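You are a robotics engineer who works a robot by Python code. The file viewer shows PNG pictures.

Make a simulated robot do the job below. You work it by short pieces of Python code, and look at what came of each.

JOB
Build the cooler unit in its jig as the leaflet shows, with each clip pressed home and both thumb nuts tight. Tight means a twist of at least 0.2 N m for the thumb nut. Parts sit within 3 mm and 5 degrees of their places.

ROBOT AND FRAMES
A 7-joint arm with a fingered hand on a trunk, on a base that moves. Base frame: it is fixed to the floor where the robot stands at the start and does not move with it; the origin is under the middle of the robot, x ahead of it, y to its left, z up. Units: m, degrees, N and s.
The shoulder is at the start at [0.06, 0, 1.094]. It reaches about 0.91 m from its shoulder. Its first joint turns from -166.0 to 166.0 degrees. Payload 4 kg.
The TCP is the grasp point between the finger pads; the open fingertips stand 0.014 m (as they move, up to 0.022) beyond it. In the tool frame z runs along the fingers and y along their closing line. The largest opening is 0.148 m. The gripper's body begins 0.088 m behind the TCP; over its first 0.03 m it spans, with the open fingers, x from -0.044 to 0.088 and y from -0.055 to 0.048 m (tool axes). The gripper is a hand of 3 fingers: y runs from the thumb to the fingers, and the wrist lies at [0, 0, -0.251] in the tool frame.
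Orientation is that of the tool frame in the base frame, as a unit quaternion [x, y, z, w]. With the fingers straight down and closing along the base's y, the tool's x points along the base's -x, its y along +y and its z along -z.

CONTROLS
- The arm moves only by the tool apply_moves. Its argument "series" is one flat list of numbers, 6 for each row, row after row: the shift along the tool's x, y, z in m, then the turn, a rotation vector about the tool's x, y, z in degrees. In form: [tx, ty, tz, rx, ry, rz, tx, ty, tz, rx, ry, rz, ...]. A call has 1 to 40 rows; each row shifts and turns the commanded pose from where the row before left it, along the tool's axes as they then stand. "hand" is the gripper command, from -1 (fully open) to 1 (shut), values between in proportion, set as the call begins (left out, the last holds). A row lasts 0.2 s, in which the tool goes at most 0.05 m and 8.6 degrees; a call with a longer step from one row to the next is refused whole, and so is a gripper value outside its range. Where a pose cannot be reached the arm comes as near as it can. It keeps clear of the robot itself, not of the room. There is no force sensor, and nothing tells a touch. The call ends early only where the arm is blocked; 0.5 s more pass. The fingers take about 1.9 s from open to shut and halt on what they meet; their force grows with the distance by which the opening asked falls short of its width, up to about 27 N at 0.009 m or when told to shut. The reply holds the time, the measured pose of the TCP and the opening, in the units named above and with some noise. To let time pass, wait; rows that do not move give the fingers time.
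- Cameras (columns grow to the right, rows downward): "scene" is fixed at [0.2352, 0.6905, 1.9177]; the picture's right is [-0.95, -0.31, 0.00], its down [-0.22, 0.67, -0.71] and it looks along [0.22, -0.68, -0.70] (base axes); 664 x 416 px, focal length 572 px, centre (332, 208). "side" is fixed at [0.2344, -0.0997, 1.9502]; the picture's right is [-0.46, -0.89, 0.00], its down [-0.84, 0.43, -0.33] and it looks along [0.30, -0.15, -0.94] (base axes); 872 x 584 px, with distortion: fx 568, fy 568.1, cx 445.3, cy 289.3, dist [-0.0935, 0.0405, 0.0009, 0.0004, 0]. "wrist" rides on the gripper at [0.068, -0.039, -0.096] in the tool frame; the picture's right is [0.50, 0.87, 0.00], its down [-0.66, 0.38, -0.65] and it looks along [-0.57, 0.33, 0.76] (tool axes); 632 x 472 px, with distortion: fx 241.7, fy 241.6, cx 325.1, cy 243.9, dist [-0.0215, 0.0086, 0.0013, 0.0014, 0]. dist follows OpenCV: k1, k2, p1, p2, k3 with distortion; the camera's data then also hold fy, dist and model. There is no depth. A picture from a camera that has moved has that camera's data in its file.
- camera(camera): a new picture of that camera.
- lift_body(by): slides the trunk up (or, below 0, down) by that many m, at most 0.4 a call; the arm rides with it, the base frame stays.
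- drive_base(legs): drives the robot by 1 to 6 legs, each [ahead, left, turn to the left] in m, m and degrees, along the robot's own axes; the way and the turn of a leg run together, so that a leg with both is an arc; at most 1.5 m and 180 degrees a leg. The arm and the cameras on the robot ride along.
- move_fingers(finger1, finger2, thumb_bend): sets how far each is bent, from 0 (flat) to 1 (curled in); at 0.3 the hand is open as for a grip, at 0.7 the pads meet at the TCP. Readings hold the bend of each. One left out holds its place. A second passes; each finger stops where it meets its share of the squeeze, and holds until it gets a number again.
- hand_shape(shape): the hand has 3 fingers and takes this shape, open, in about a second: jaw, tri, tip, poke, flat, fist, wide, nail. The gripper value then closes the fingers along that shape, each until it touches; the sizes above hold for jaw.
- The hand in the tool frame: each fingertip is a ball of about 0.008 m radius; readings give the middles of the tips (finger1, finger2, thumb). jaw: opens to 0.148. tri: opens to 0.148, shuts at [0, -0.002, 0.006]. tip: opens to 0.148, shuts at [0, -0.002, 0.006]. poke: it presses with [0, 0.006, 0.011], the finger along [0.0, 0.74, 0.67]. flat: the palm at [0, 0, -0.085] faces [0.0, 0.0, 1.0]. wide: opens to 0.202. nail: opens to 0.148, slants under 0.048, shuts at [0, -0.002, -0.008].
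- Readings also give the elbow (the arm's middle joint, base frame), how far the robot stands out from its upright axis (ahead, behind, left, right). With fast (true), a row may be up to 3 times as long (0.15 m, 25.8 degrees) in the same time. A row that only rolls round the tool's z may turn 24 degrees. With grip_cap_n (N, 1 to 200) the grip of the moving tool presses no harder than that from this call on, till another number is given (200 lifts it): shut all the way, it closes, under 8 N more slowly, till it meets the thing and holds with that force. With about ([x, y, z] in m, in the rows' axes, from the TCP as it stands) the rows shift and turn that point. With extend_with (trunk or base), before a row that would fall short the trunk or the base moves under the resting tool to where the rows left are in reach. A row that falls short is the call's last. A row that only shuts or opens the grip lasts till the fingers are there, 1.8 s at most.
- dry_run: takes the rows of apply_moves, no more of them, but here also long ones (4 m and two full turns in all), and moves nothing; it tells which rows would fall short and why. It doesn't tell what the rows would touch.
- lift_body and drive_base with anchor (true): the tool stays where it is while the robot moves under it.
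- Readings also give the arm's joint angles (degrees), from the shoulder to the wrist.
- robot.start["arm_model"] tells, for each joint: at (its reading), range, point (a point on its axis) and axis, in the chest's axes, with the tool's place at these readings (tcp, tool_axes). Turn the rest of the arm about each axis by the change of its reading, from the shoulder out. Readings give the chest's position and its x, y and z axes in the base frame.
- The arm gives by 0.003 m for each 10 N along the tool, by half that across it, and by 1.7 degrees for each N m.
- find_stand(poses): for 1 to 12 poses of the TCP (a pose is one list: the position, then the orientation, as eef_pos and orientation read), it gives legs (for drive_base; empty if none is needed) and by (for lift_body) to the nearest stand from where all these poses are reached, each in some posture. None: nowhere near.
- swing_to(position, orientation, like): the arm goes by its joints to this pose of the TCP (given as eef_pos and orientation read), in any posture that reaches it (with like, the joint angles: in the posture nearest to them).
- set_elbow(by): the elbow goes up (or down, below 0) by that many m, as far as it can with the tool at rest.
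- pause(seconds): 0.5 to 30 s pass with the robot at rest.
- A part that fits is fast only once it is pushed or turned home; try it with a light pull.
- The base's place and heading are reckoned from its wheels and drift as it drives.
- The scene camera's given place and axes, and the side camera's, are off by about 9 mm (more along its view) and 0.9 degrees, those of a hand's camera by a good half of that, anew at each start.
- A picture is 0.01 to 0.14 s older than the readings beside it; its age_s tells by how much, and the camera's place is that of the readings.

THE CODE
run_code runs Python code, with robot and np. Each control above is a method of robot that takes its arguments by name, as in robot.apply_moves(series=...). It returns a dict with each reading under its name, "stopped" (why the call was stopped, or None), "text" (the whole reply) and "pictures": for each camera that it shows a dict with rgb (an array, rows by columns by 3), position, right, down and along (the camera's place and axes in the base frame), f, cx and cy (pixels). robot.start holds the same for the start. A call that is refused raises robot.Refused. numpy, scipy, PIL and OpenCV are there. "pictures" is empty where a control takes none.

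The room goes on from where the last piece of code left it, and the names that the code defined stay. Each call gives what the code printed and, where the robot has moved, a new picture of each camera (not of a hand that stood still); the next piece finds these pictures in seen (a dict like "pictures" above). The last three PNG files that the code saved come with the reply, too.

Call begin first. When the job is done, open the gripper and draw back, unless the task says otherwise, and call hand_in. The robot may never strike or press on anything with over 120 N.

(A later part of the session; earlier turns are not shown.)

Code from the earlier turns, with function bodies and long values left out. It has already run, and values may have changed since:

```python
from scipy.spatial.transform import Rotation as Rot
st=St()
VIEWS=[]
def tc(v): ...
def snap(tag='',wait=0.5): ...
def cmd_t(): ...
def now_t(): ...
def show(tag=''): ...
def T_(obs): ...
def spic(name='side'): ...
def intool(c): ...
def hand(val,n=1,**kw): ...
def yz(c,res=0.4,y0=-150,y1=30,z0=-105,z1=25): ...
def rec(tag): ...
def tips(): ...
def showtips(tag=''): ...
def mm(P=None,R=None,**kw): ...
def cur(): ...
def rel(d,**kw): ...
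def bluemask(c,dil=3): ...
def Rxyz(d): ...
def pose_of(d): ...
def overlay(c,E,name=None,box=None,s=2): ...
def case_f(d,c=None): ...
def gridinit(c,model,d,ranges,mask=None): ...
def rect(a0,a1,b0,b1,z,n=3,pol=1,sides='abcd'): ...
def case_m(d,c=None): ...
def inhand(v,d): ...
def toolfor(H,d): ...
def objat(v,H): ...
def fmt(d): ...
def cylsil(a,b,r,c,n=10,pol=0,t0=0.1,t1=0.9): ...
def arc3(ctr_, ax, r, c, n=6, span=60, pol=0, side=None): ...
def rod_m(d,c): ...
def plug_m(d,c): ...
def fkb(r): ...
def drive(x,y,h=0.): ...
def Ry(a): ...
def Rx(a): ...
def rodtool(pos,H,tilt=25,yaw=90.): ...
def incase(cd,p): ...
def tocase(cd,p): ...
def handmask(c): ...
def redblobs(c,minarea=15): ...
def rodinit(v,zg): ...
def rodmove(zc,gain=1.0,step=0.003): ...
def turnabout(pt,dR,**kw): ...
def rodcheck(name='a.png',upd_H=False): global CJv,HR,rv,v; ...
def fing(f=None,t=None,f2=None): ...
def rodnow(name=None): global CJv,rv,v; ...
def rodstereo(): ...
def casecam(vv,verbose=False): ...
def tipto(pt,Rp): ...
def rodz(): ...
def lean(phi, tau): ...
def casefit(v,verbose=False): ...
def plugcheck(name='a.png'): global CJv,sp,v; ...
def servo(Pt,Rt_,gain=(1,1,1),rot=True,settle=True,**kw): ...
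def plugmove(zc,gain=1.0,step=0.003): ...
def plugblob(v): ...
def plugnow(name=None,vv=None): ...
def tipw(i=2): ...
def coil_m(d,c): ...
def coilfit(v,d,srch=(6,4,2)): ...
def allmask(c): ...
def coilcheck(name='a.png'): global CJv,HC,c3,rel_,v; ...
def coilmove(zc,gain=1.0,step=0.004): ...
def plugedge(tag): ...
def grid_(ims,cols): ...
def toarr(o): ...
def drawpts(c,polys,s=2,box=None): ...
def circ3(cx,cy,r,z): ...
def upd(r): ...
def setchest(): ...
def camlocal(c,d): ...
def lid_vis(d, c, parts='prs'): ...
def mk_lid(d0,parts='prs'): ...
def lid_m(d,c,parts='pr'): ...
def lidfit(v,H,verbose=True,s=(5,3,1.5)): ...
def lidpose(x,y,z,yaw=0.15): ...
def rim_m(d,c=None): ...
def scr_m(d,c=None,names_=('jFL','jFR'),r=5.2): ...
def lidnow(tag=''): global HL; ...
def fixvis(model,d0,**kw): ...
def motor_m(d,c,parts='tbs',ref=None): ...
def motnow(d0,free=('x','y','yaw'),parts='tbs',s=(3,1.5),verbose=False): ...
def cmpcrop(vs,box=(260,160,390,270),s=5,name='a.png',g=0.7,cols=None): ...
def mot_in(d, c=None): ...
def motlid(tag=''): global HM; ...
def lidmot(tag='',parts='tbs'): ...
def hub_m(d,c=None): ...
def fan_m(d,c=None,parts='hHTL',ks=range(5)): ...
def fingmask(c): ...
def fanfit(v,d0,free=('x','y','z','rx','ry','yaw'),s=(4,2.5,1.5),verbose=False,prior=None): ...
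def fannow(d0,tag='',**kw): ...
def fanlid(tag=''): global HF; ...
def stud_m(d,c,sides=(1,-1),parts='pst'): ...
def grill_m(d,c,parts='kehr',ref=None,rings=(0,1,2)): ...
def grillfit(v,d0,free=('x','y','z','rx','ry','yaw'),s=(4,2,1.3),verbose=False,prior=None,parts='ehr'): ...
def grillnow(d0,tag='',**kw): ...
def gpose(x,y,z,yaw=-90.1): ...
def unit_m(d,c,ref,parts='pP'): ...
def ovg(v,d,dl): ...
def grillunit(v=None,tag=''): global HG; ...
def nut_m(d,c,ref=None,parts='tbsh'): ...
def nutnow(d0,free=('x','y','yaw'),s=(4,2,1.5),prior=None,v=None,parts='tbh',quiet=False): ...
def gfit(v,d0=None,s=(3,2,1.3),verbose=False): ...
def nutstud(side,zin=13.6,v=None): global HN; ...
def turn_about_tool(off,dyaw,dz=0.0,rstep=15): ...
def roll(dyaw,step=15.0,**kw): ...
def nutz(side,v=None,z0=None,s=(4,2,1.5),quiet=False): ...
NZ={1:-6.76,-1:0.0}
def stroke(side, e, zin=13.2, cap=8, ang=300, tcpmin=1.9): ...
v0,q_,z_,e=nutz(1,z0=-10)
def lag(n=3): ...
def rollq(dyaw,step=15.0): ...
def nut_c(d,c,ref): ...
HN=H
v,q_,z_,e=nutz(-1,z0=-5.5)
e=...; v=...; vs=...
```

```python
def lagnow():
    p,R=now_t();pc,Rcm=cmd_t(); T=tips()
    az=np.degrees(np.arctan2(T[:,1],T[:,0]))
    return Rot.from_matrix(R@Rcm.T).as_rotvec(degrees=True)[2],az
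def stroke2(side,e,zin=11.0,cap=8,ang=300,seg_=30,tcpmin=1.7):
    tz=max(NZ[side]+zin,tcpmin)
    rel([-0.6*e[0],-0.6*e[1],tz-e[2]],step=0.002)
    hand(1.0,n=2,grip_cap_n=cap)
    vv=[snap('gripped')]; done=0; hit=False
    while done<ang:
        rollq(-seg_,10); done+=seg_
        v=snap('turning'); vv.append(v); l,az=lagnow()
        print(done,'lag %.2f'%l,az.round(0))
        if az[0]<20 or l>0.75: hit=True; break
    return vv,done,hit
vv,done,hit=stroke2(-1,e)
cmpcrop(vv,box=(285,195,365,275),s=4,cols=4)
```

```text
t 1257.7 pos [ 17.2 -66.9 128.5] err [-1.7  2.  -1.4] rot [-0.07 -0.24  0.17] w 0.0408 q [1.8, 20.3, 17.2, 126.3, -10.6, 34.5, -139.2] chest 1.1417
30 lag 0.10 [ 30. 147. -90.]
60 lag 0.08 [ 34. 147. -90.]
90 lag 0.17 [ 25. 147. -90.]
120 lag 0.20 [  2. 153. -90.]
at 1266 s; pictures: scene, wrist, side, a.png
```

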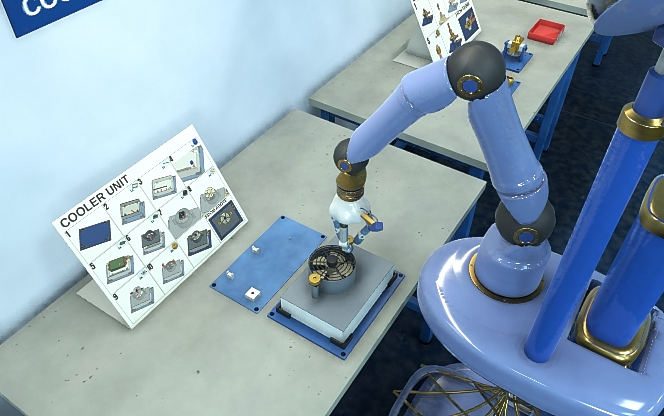

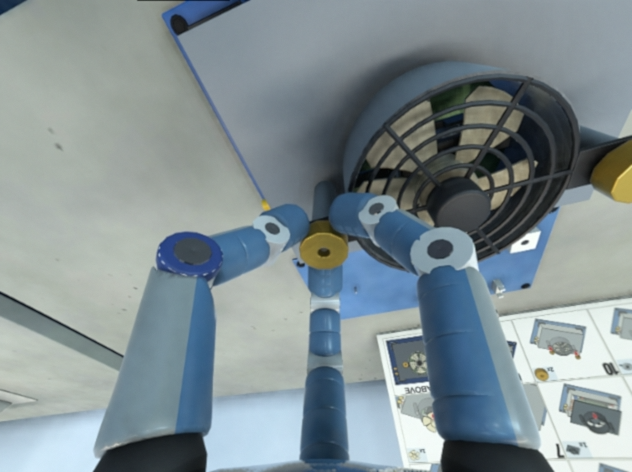

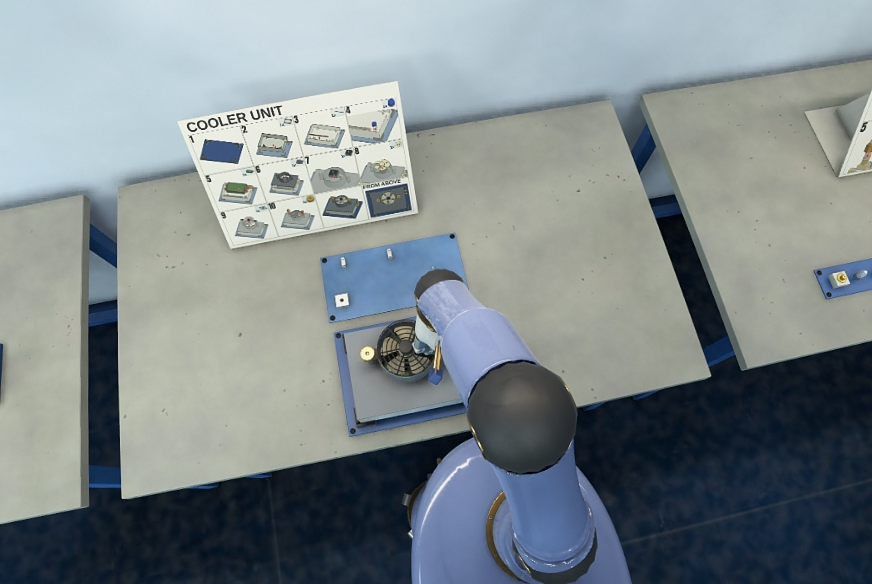

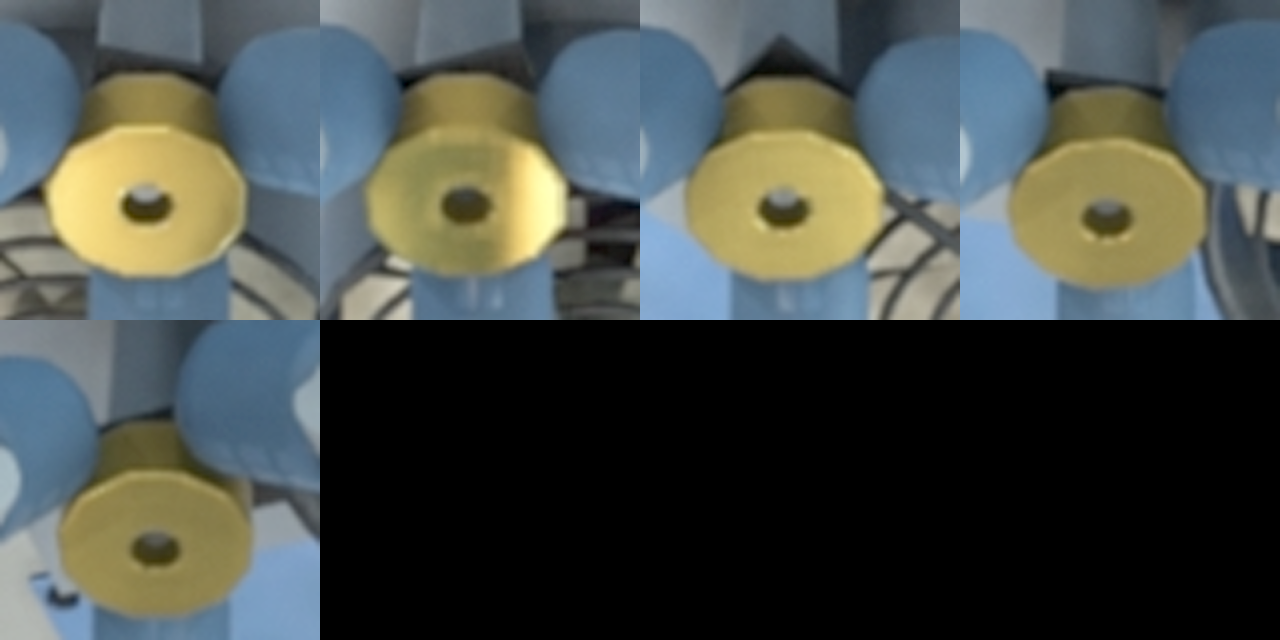

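```python
show(); showtips()
for v_ in vv: _=nutz(-1,v=v_,z0=-8.4)
hand(0.45,n=3); rel([0,0,3.0]); 
v,q_,z_,e=nutz(-1,z0=-8.4)
cmpcrop([v,VIEWS[v0['id']]],box=(275,175,375,275),s=7)
```

```text
t 1265.8 pos [ 18.  -67.8 127.5] err [-0.9  1.1 -2.4] rot [-0.36  0.23  0.2 ] w 0.0231 q [-22.4, 20.1, -10.1, 126.1, 5.6, 34.5, -34.1] chest 1.142
 w 0.0231 r [18.  20.5 18.3] tips [[18.0, 0.5, 4.7], [-18.2, 9.4, 6.2], [0.1, -18.3, 4.9]]
nut z vs stud tip -8.26 side 0.25 inhand [-0.67 -1.65 10.55] tcp-stud [-2.05 -0.15  2.29] grill [17.9, 1.5, 110.0, -89.8]
nut z vs stud tip -8.09 side -0.44 inhand [-1.34 -1.54 11.27] tcp-stud [-1.61  0.1   3.18] grill [18.6, 1.8, 109.0, -90.0]
nut z vs stud tip -7.72 side -1.01 inhand [-1.37 -1.85 10.43] tcp-stud [-1.04  0.78  2.72] grill [18.6, 1.8, 109.8, -89.6]
nut z vs stud tip -9.19 side -0.42 inhand [-2.66 -0.6  10.56] tcp-stud [-2.26  0.95  1.37] grill [19.5, 1.0, 110.5, -89.3]
nut z vs stud tip -9.42 side -0.87 inhand [-3.38  1.23 10.24] tcp-stud [-3.41  0.91  0.82] grill [19.8, 0.1, 110.6, -89.3]
 t 1268.4 pos [ 18.8 -67.4 130.2] err [-0.1  1.4 -2.7] rot [-0.15  0.18  0.19] w 0.0389 q [-22.2, 19.8, -10.0, 125.9, 5.7, 34.9, -34.2] chest 1.142
nut z vs stud tip -9.16 side -0.81 inhand [-2.35  0.09 12.81] tcp-stud [-1.87  0.95  3.65] grill [19.2, 0.8, 110.7, -89.4]
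at 1269 s; pictures: scene, wrist, side, a.png
```

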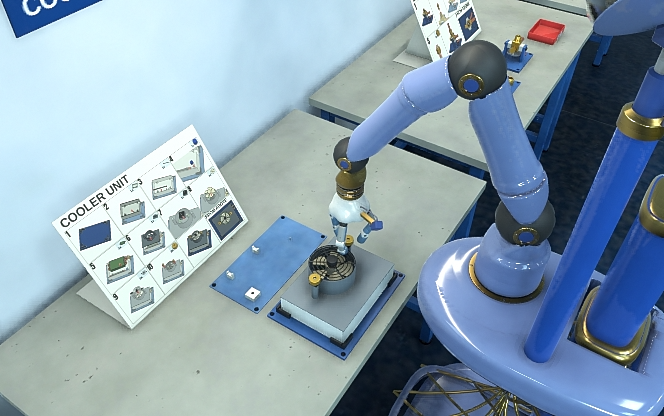

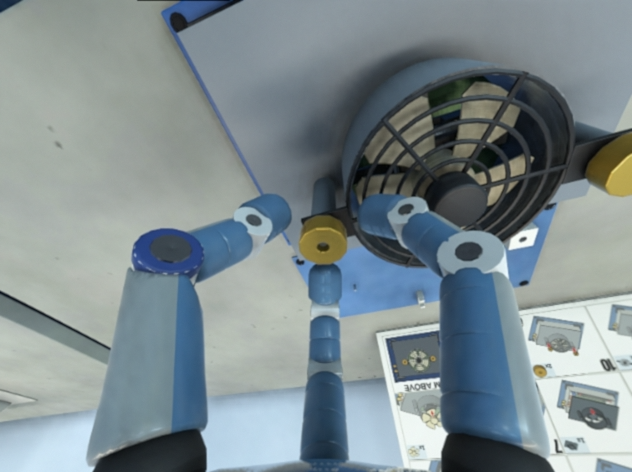

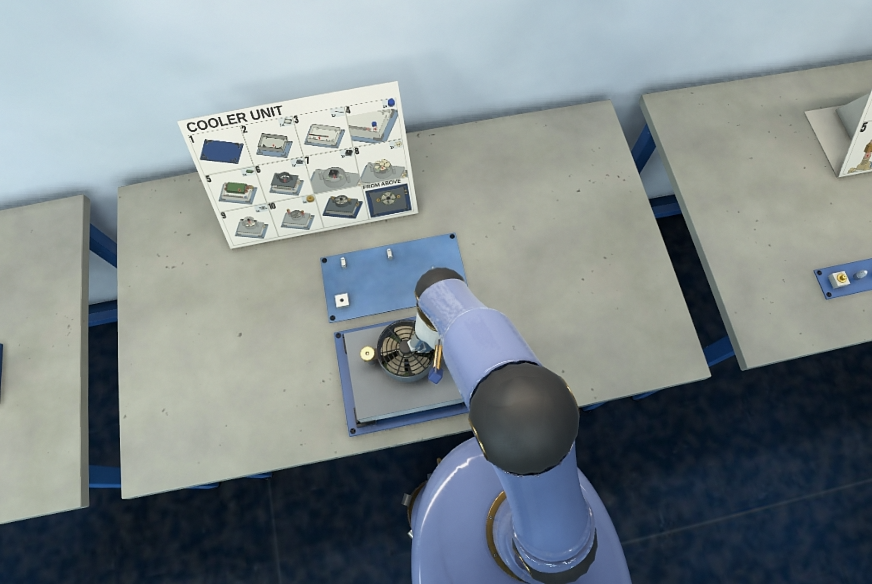

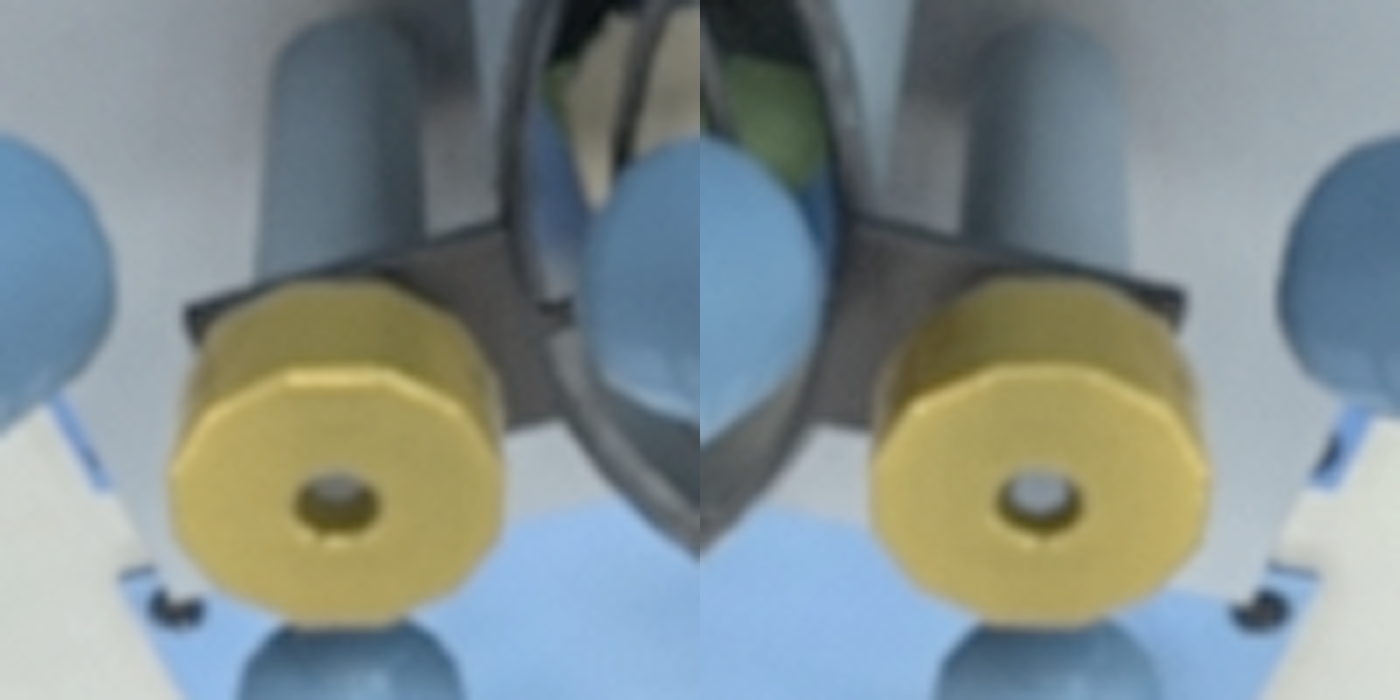

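```python
rel([1.0,-0.6,0.3],step=0.002)
roll(120,22)
v,q_,z_,e=nutz(-1,z0=-8.4); NZ[-1]=z_
rel([-0.6*e[0],-0.6*e[1],0],step=0.002)
hand(1.0,n=2,grip_cap_n=8)
vv=[snap('gripped')]; done=0
while done<300:
    rollq(-30,10); done+=30
    v=snap('turning'); vv.append(v); l,az=lagnow()
    print(done,'lag %.2f'%l,az.round(0),'z %.1f'%(now_t()[0][2]*1e3))
    if az[0]<20 or l>0.75: break
cmpcrop(vv,box=(285,195,365,275),s=4,cols=4)
```

```text
t 1269.3 pos [ 19.6 -67.8 130. ] err [-0.3  1.7 -3.2] rot [-0.14  0.12  0.26] w 0.0389 q [-22.1, 19.8, -10.0, 125.8, 5.7, 34.9, -34.4] chest 1.142
 t 1271.2 pos [ 18.1 -68.7 130.9] err [-1.8  0.8 -2.3] rot [-0.23 -0.05  0.31] w 0.0389 q [1.6, 20.1, 16.7, 126.0, -10.2, 35.1, -139.9] chest 1.1417
nut z vs stud tip -8.24 side 1.43 inhand [-0.88  0.32 13.71] tcp-stud [-1.39 -1.17  5.47] grill [19.0, 2.1, 109.6, -89.5]
 t 1272.1 pos [ 19.3 -67.5 130.5] err [-1.4  1.2 -2.7] rot [-0.21 -0.09  0.33] w 0.0389 q [1.4, 20.3, 16.7, 125.7, -10.3, 35.2, -139.7] chest 1.1417
30 lag 0.27 [ 30. 151. -91.] z 131.0
60 lag 0.11 [ 30. 151. -91.] z 130.9
90 lag 0.48 [ 30. 151. -91.] z 130.3
120 lag 0.19 [ 30. 151. -90.] z 130.7
150 lag 0.45 [ 25. 151. -90.] z 131.0
180 lag -0.04 [ 30. 151. -89.] z 131.0
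210 lag 0.29 [ 30. 150. -89.] z 130.4
240 lag 0.21 [ 30. 150. -89.] z 130.0
270 lag 0.37 [ 30. 150. -89.] z 130.2
300 lag 0.25 [ 30. 150. -89.] z 129.9
at 1289 s; pictures: scene, wrist, side, a.png
```

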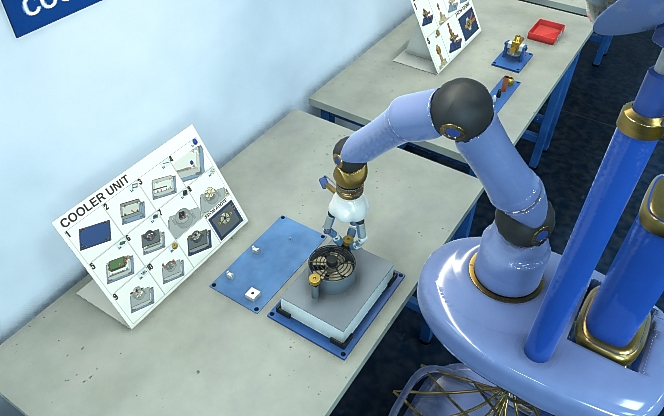

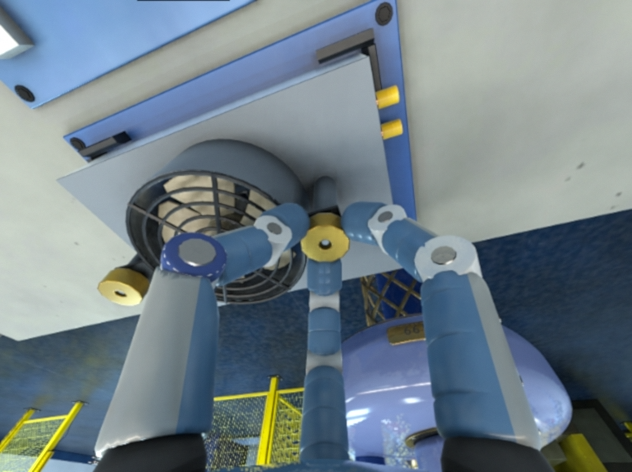

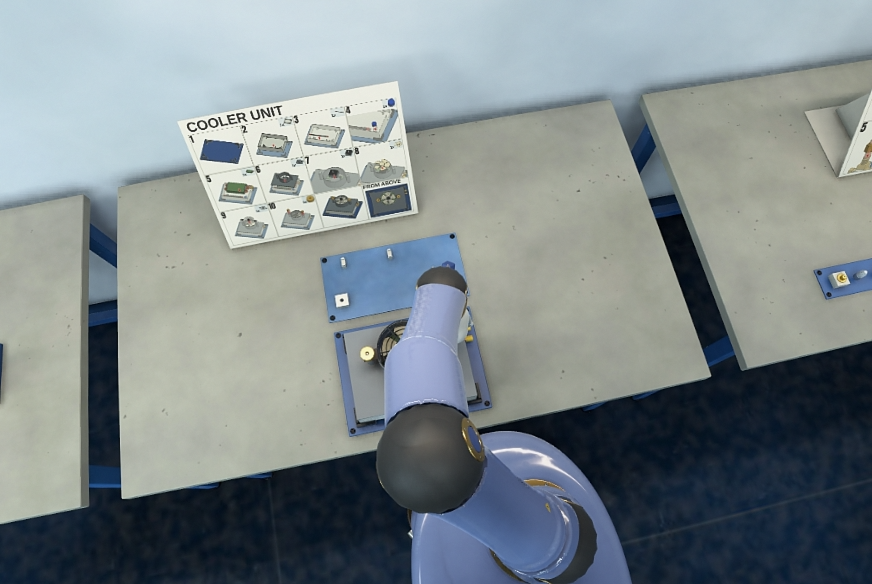

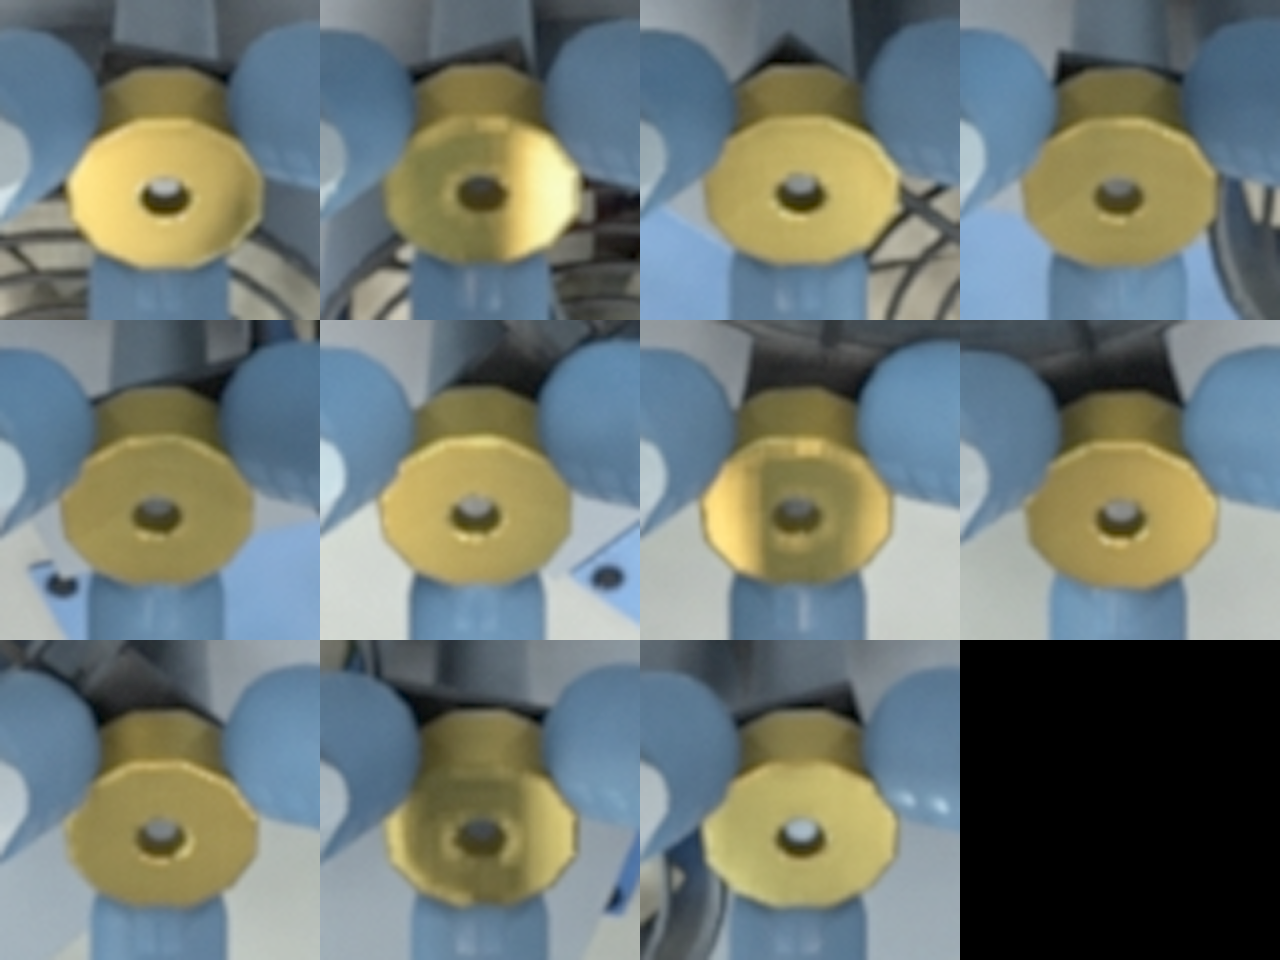

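```python
hand(0.45,n=3); rel([0,0,1.0])
roll(300,22)
v,q_,z_,e=nutz(-1,z0=-9); NZ[-1]=z_
rel([-0.5*e[0],-0.5*e[1],130.3-now_t()[0][2]*1e3],step=0.002)
hand(1.0,n=2,grip_cap_n=8)
vv=[snap('gripped')]; done=0
while done<300:
    rollq(-30,10); done+=30
    v=snap('turning'); vv.append(v); l,az=lagnow()
    print(done,'lag %.2f'%l,az.round(0),'z %.1f'%(now_t()[0][2]*1e3))
    if az[0]<20 or l>0.75: break
cmpcrop(vv,box=(285,195,365,275),s=4,cols=4)
```

```text
t 1291.2 pos [ 19.2 -68.6 131.9] err [-1.5  0.2 -2.3] rot [-0.11  0.1   0.19] w 0.0404 q [-57.4, 28.7, -51.8, 125.6, 34.7, 41.3, 119.4] chest 1.1412
 t 1294.4 pos [ 19.9 -67.2 131.4] err [-0.8  1.5 -2.7] rot [-0.18 -0.03  0.43] w 0.0404 q [1.4, 20.2, 16.7, 125.5, -10.1, 35.5, -140.0] chest 1.1409
nut z vs stud tip -9.13 side 1.51 inhand [ 0.17  1.4  15.07] tcp-stud [-0.12 -0.54  5.95] grill [18.8, 2.1, 109.6, -89.4]
 t 1295.3 pos [ 19.6 -67.4 130.5] err [-1.1  1.1 -2.2] rot [-0.17 -0.04 -0.03] w 0.0404 q [1.3, 20.3, 16.5, 125.6, -10.1, 35.3, -139.6] chest 1.1409
30 lag 0.08 [ 28. 148. -89.] z 130.0
60 lag 0.33 [ 33. 152. -89.] z 130.0
90 lag 0.17 [ 29. 157. -89.] z 130.3
120 lag 0.02 [ 29. 157. -89.] z 130.1
150 lag 0.05 [ 30. 151. -91.] z 129.9
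180 lag 0.36 [ 30. 151. -91.] z 129.9
210 lag 0.27 [ 29. 151. -89.] z 130.0
240 lag 0.19 [ 29. 146. -89.] z 130.5
270 lag 0.65 [ 30. 147. -90.] z 131.0
300 lag 0.36 [ 35. 150. -90.] z 130.7
at 1313 s; pictures: scene, wrist, side, a.png
```

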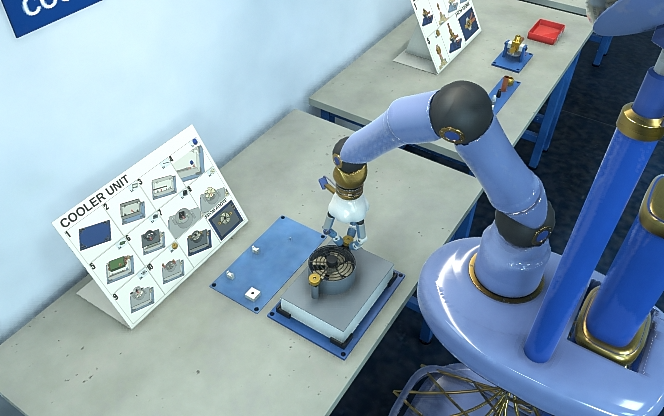

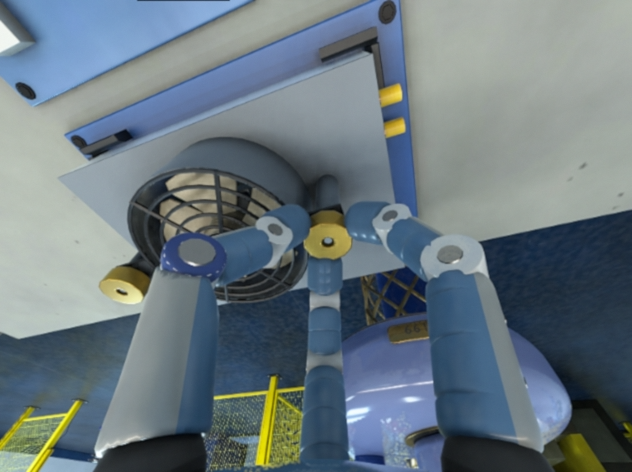

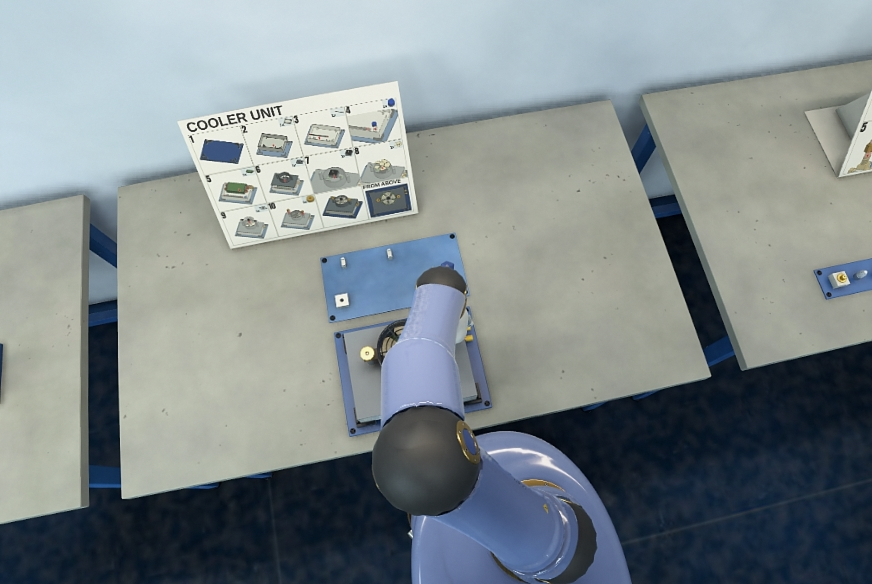

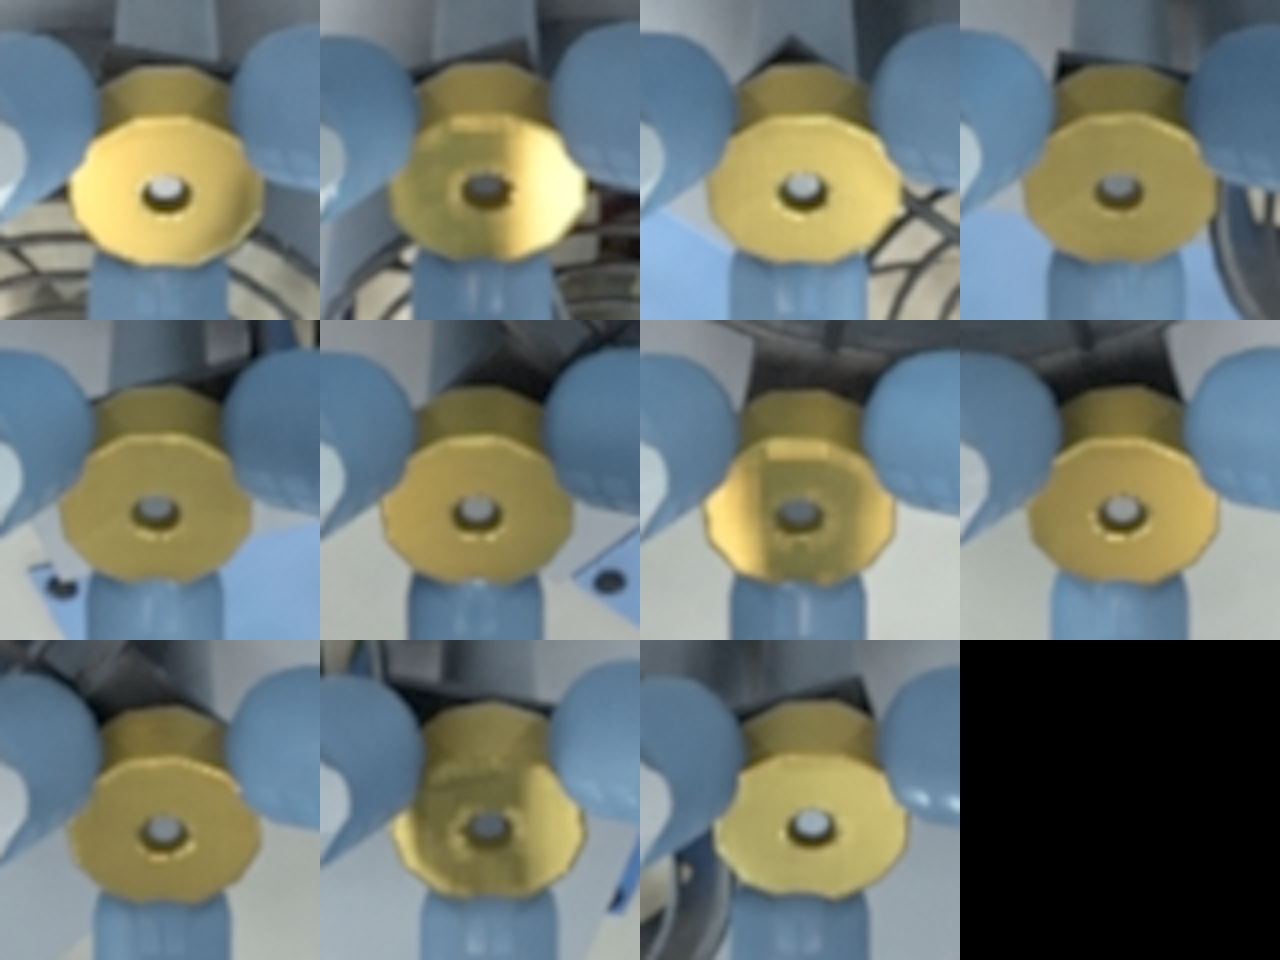

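```python
hand(0.45,n=3); rel([0,0,1.5])
roll(243,22)
p,R=cur(); print('yaw',np.degrees(np.arctan2(R[1,1],R[0,1]))-90)
v,q_,z_,e=nutz(-1,z0=-9.8)
def nutyaw(v,side,z0=-9.8,quiet=False):
    v,q_,z_,e=nutz(side,v=v,z0=z0,quiet=True)
    out=[]
    for y0 in (0,10,20):
        dd=dict(q_); dd.pop('nohole',None); dd['yaw']=y0
        v_,d_,H_=nutnow(dd,v=v,parts='tb',quiet=True,s=(2,1.5,1.5)); out.append(d_['yaw']%30)
    if not quiet: print('nut yaw mod 30',np.round(out,1))
    return out
nutyaw(v,-1)
cmpcrop([v],box=(275,175,375,275),s=8)
```

```text
t 1314.6 pos [ 18.2 -67.6 131.8] err [-2.6  0.9 -2.4] rot [0.05 0.15 0.17] w 0.0414 q [-58.5, 29.2, -53.2, 125.7, 36.0, 41.9, 118.3] chest 1.1408
 t 1317.5 pos [ 19.3 -66.1 131.5] err [-1.5  2.4 -2.7] rot [-0.2   0.07  0.46] w 0.0414 q [-9.6, 19.5, 4.4, 125.6, -2.8, 35.1, -89.6] chest 1.1411
yaw 15.000000000000142
nut z vs stud tip -10.16 side -0.18 inhand [-1.11 -1.35 16.91] tcp-stud [-1.3   0.94  6.75] grill [19.8, 1.7, 109.3, -89.6]
nut yaw mod 30 [ 0.   8.2 21.4]
at 1318 s; pictures: scene, wrist, side, a.png
```

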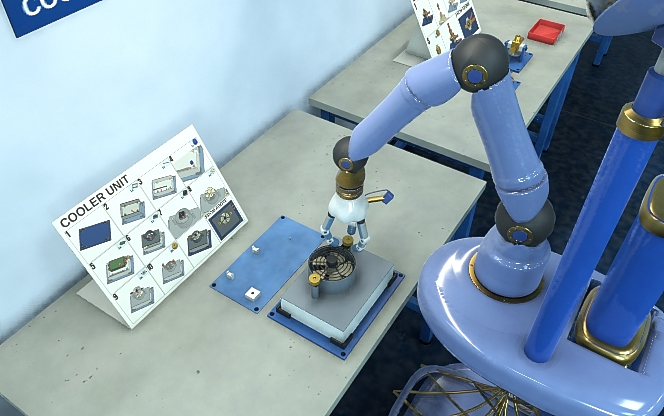

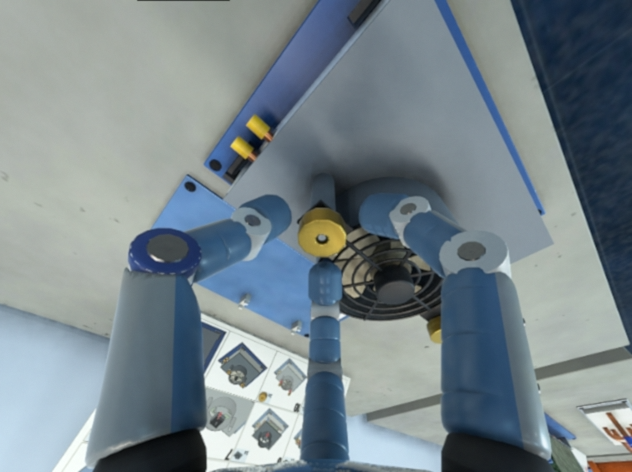

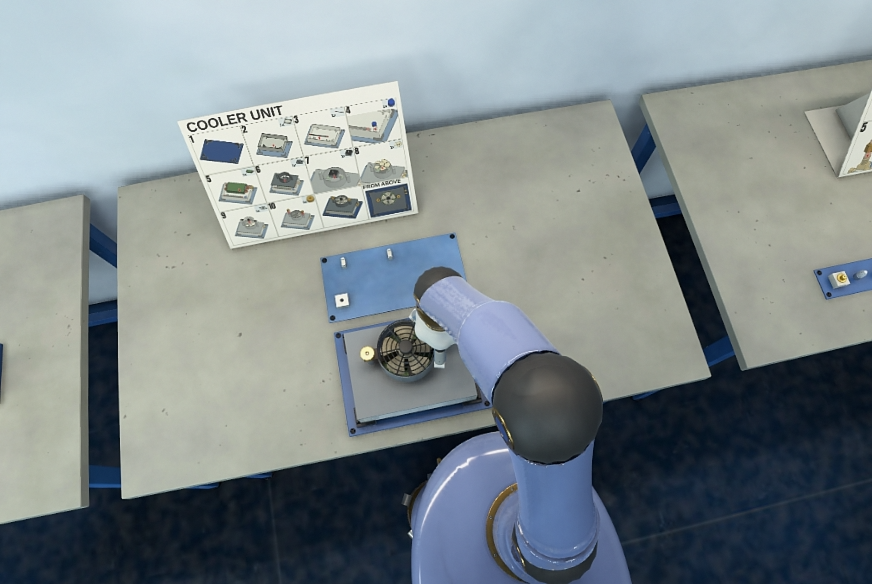

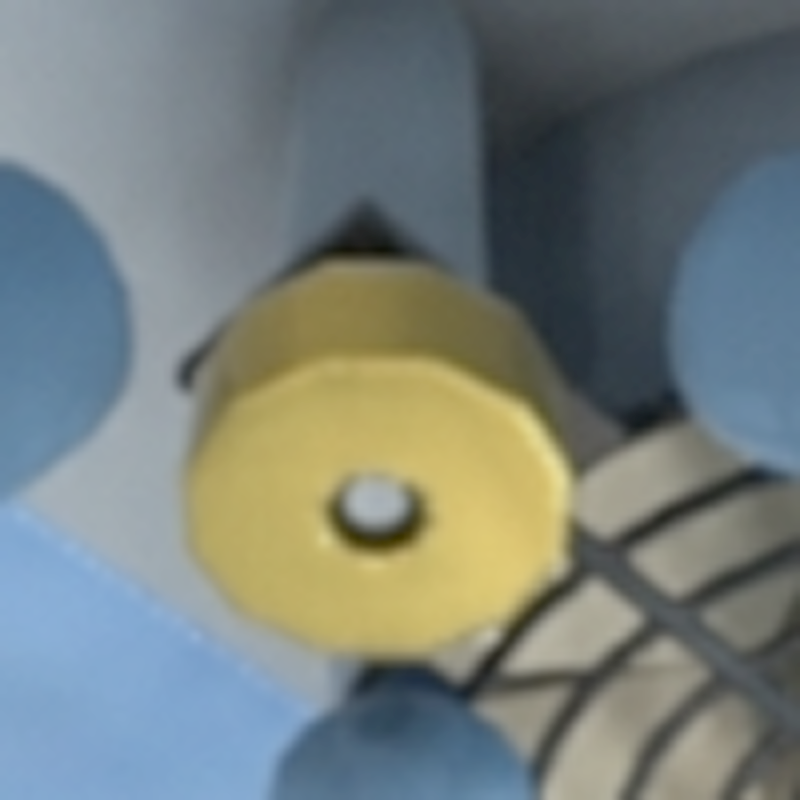

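```python
rel([0.7,-0.7,128.9-now_t()[0][2]*1e3],step=0.002)
v0r,q_,z_,e=nutz(-1,z0=-9.8)
b=lag(2)
hand(1.0,n=2,grip_cap_n=8); hand(1.0,n=4,grip_cap_n=200)
b=lag(2)
vs=[snap('tight grip',wait=0)]
for k in range(6):
    rollq(-4,2); l=lag(2); vs.append(snap('tighten',wait=0))
    if l>1.2: break
cmpcrop(vs,box=(280,190,370,280),s=4,cols=4)
```

```text
t 1318.7 pos [ 21.  -67.5 128.8] err [-0.4  1.7 -2.3] rot [-0.13  0.01  0.22] w 0.0414 q [-9.4, 20.0, 4.3, 125.5, -2.8, 34.6, -89.6] chest 1.1411
nut z vs stud tip -10.34 side -0.01 inhand [-0.26  0.64 13.46] tcp-stud [-0.07 -0.66  3.12] grill [19.9, 2.4, 109.4, -89.5]
rot [-0.17  0.    0.29] sd 0.0 err [-0.5  2.1 -2.3] tip az [ 33.6 149.2 -90.4] r [28.7 27.9 27.9] z [6.  6.  5.1] q7 -89.6
rot [-0.2   0.07  0.15] sd 0.0 err [-1.2  1.4 -3.1] tip az [ 29.2 150.  -89.7] r [18.7 16.4 18.1] z [5.  4.5 5. ] q7 -89.5
rot [-0.24  0.12  0.27] sd 0.0 err [-1.   2.7 -3. ] tip az [ 27.3 145.2 -89.7] r [17.4 16.  18.1] z [5.4 4.7 5. ] q7 -85.8
rot [-0.05 -0.08  0.53] sd 0.05 err [-0.7  2.5 -3. ] tip az [ 26.3 145.2 -89.2] r [18.4 16.  17.7] z [5.  4.7 5.2] q7 -82.8
rot [-0.1  0.   0.7] sd 0.0 err [-0.7  2.3 -2.9] tip az [ 28.8 145.  -88.7] r [18.  15.9 17.3] z [4.7 4.8 5.5] q7 -79.4
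rot [-0.08  0.16  0.54] sd 0.0 err [-1.3  2.4 -3.4] tip az [ 31.6 153.4 -88.7] r [18.3 15.9 17.3] z [5.2 4.8 5.5] q7 -75.8
rot [-0.05  0.24  0.79] sd 0.0 err [-0.9  1.6 -3.4] tip az [ 31.6 144.1 -88.7] r [18.3 17.  17.3] z [5.2 4.9 5.5] q7 -72.6
rot [0.   0.28 0.66] sd 0.0 err [-0.6  1.8 -3.1] tip az [ 29.4 146.5 -88.7] r [18.1 16.7 17.3] z [5.5 4.6 5.5] q7 -69.0
at 1335 s; pictures: scene, wrist, side, a.png
```

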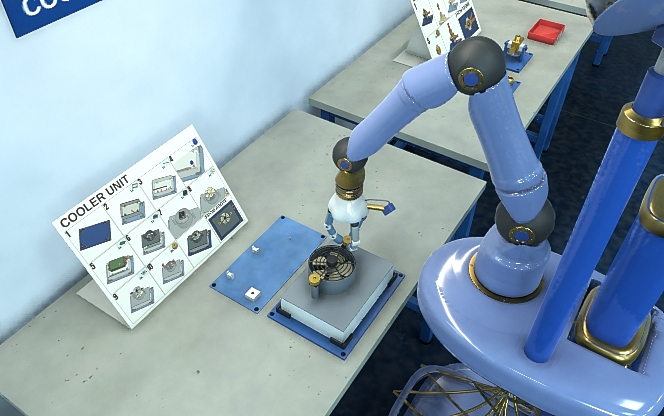

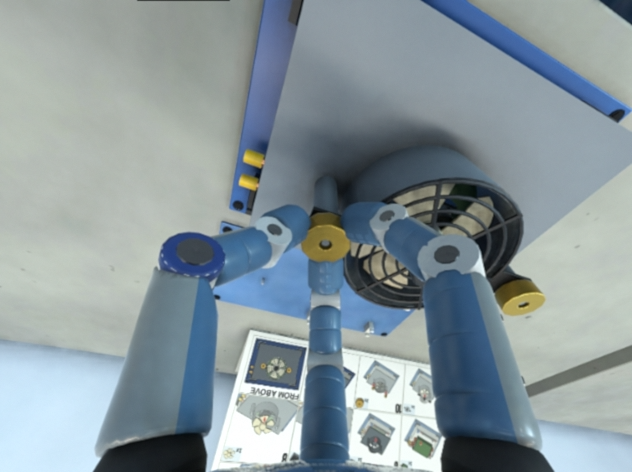

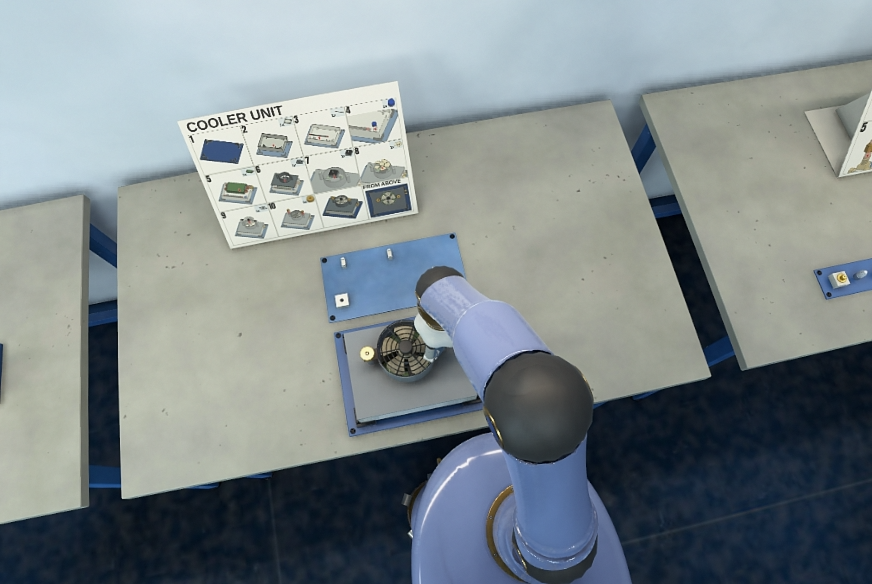

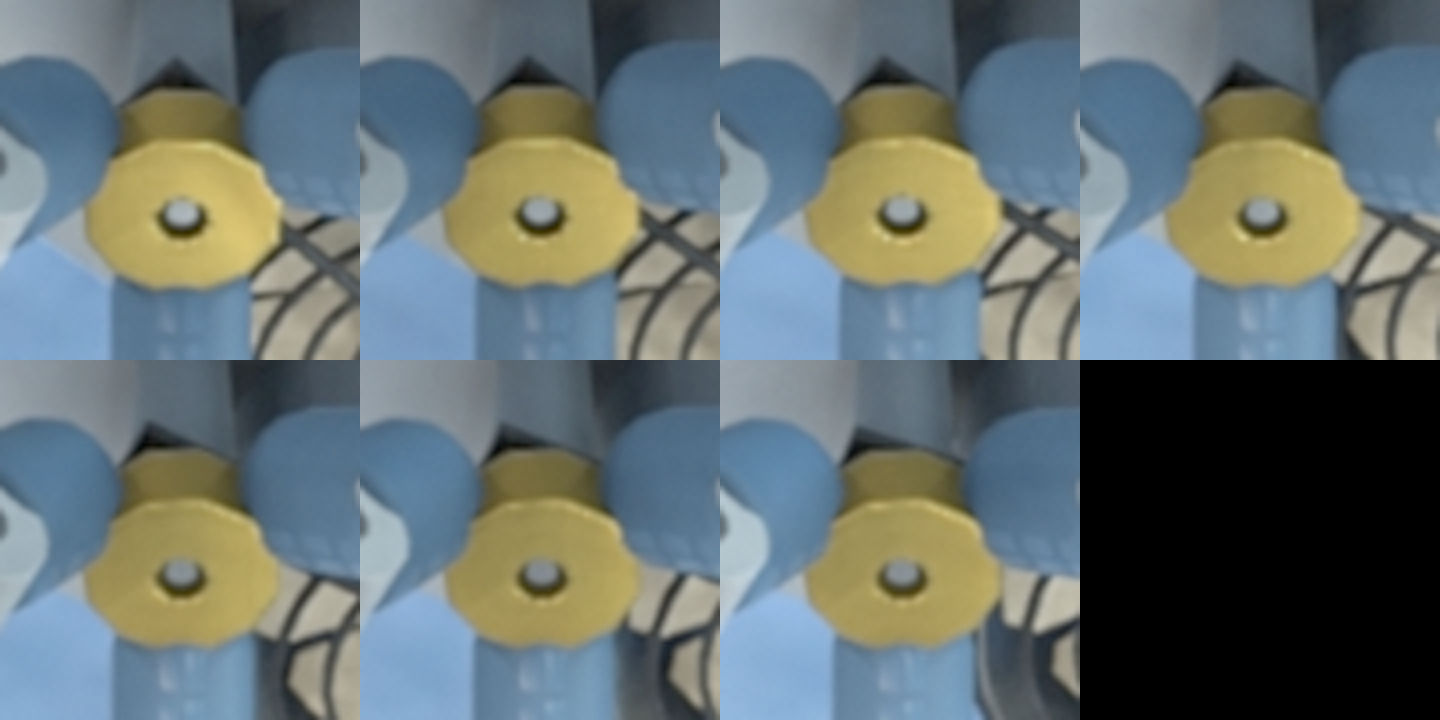

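```python
vs=vs[-1:]
for k in range(6):
    rollq(-4,2); l=lag(2); vs.append(snap('tighten',wait=0))
    if l>1.1: break
q7a=st.r['joint angles'][6]
hand(0.45,n=4); l0=lag(2); vs.append(snap('released',wait=0))
print('relaxed by',round(l-l0,2),'deg ->',round((l-l0)/1.7,2),'N m; q7',round(st.r['joint angles'][6]-q7a,2))
cmpcrop(vs,box=(280,190,370,280),s=4,cols=4)
```

```text
rot [-0.17  0.28  0.39] sd 0.0 err [-1.1  1.2 -3.4] tip az [ 30.8 148.9 -88.7] r [19.  16.5 17.3] z [4.4 4.3 5.5] q7 -65.0
rot [-0.04  0.19  0.79] sd 0.0 err [-0.7  1.5 -3.3] tip az [ 29.3 146.7 -88.7] r [18.6 16.4 17.3] z [4.1 4.5 5.5] q7 -62.0
rot [0.01 0.18 0.78] sd 0.0 err [-0.3  1.2 -3. ] tip az [ 29.3 146.7 -88.7] r [18.6 16.4 17.3] z [4.1 4.5 5.5] q7 -58.6
rot [-0.15  0.27  0.45] sd 0.0 err [-1.   1.1 -3.3] tip az [ 29.3 149.3 -88.7] r [18.6 16.3 17.3] z [4.1 4.  5.5] q7 -55.9
rot [-0.08  0.29  0.98] sd 0.0 err [-0.6  1.2 -2.9] tip az [ 27.7 149.3 -88.7] r [17.4 16.3 17.3] z [4.1 4.  5.5] q7 -52.9
rot [0.23 0.02 0.76] sd 0.0 err [-0.4  0.9 -3.1] tip az [ 28.4 148.1 -88.7] r [18.3 17.4 17.3] z [5.  5.1 5.5] q7 -49.7
rot [ 0.21 -0.02  0.23] sd 0.0 err [-0.4  1.2 -2. ] tip az [ 29.3 150.8 -89. ] r [29.5 28.5 27.9] z [6.  5.9 6. ] q7 -49.2
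relaxed by 0.53 deg -> 0.31 N m; q7 0.5
at 1349 s; pictures: scene, wrist, side, a.png
```

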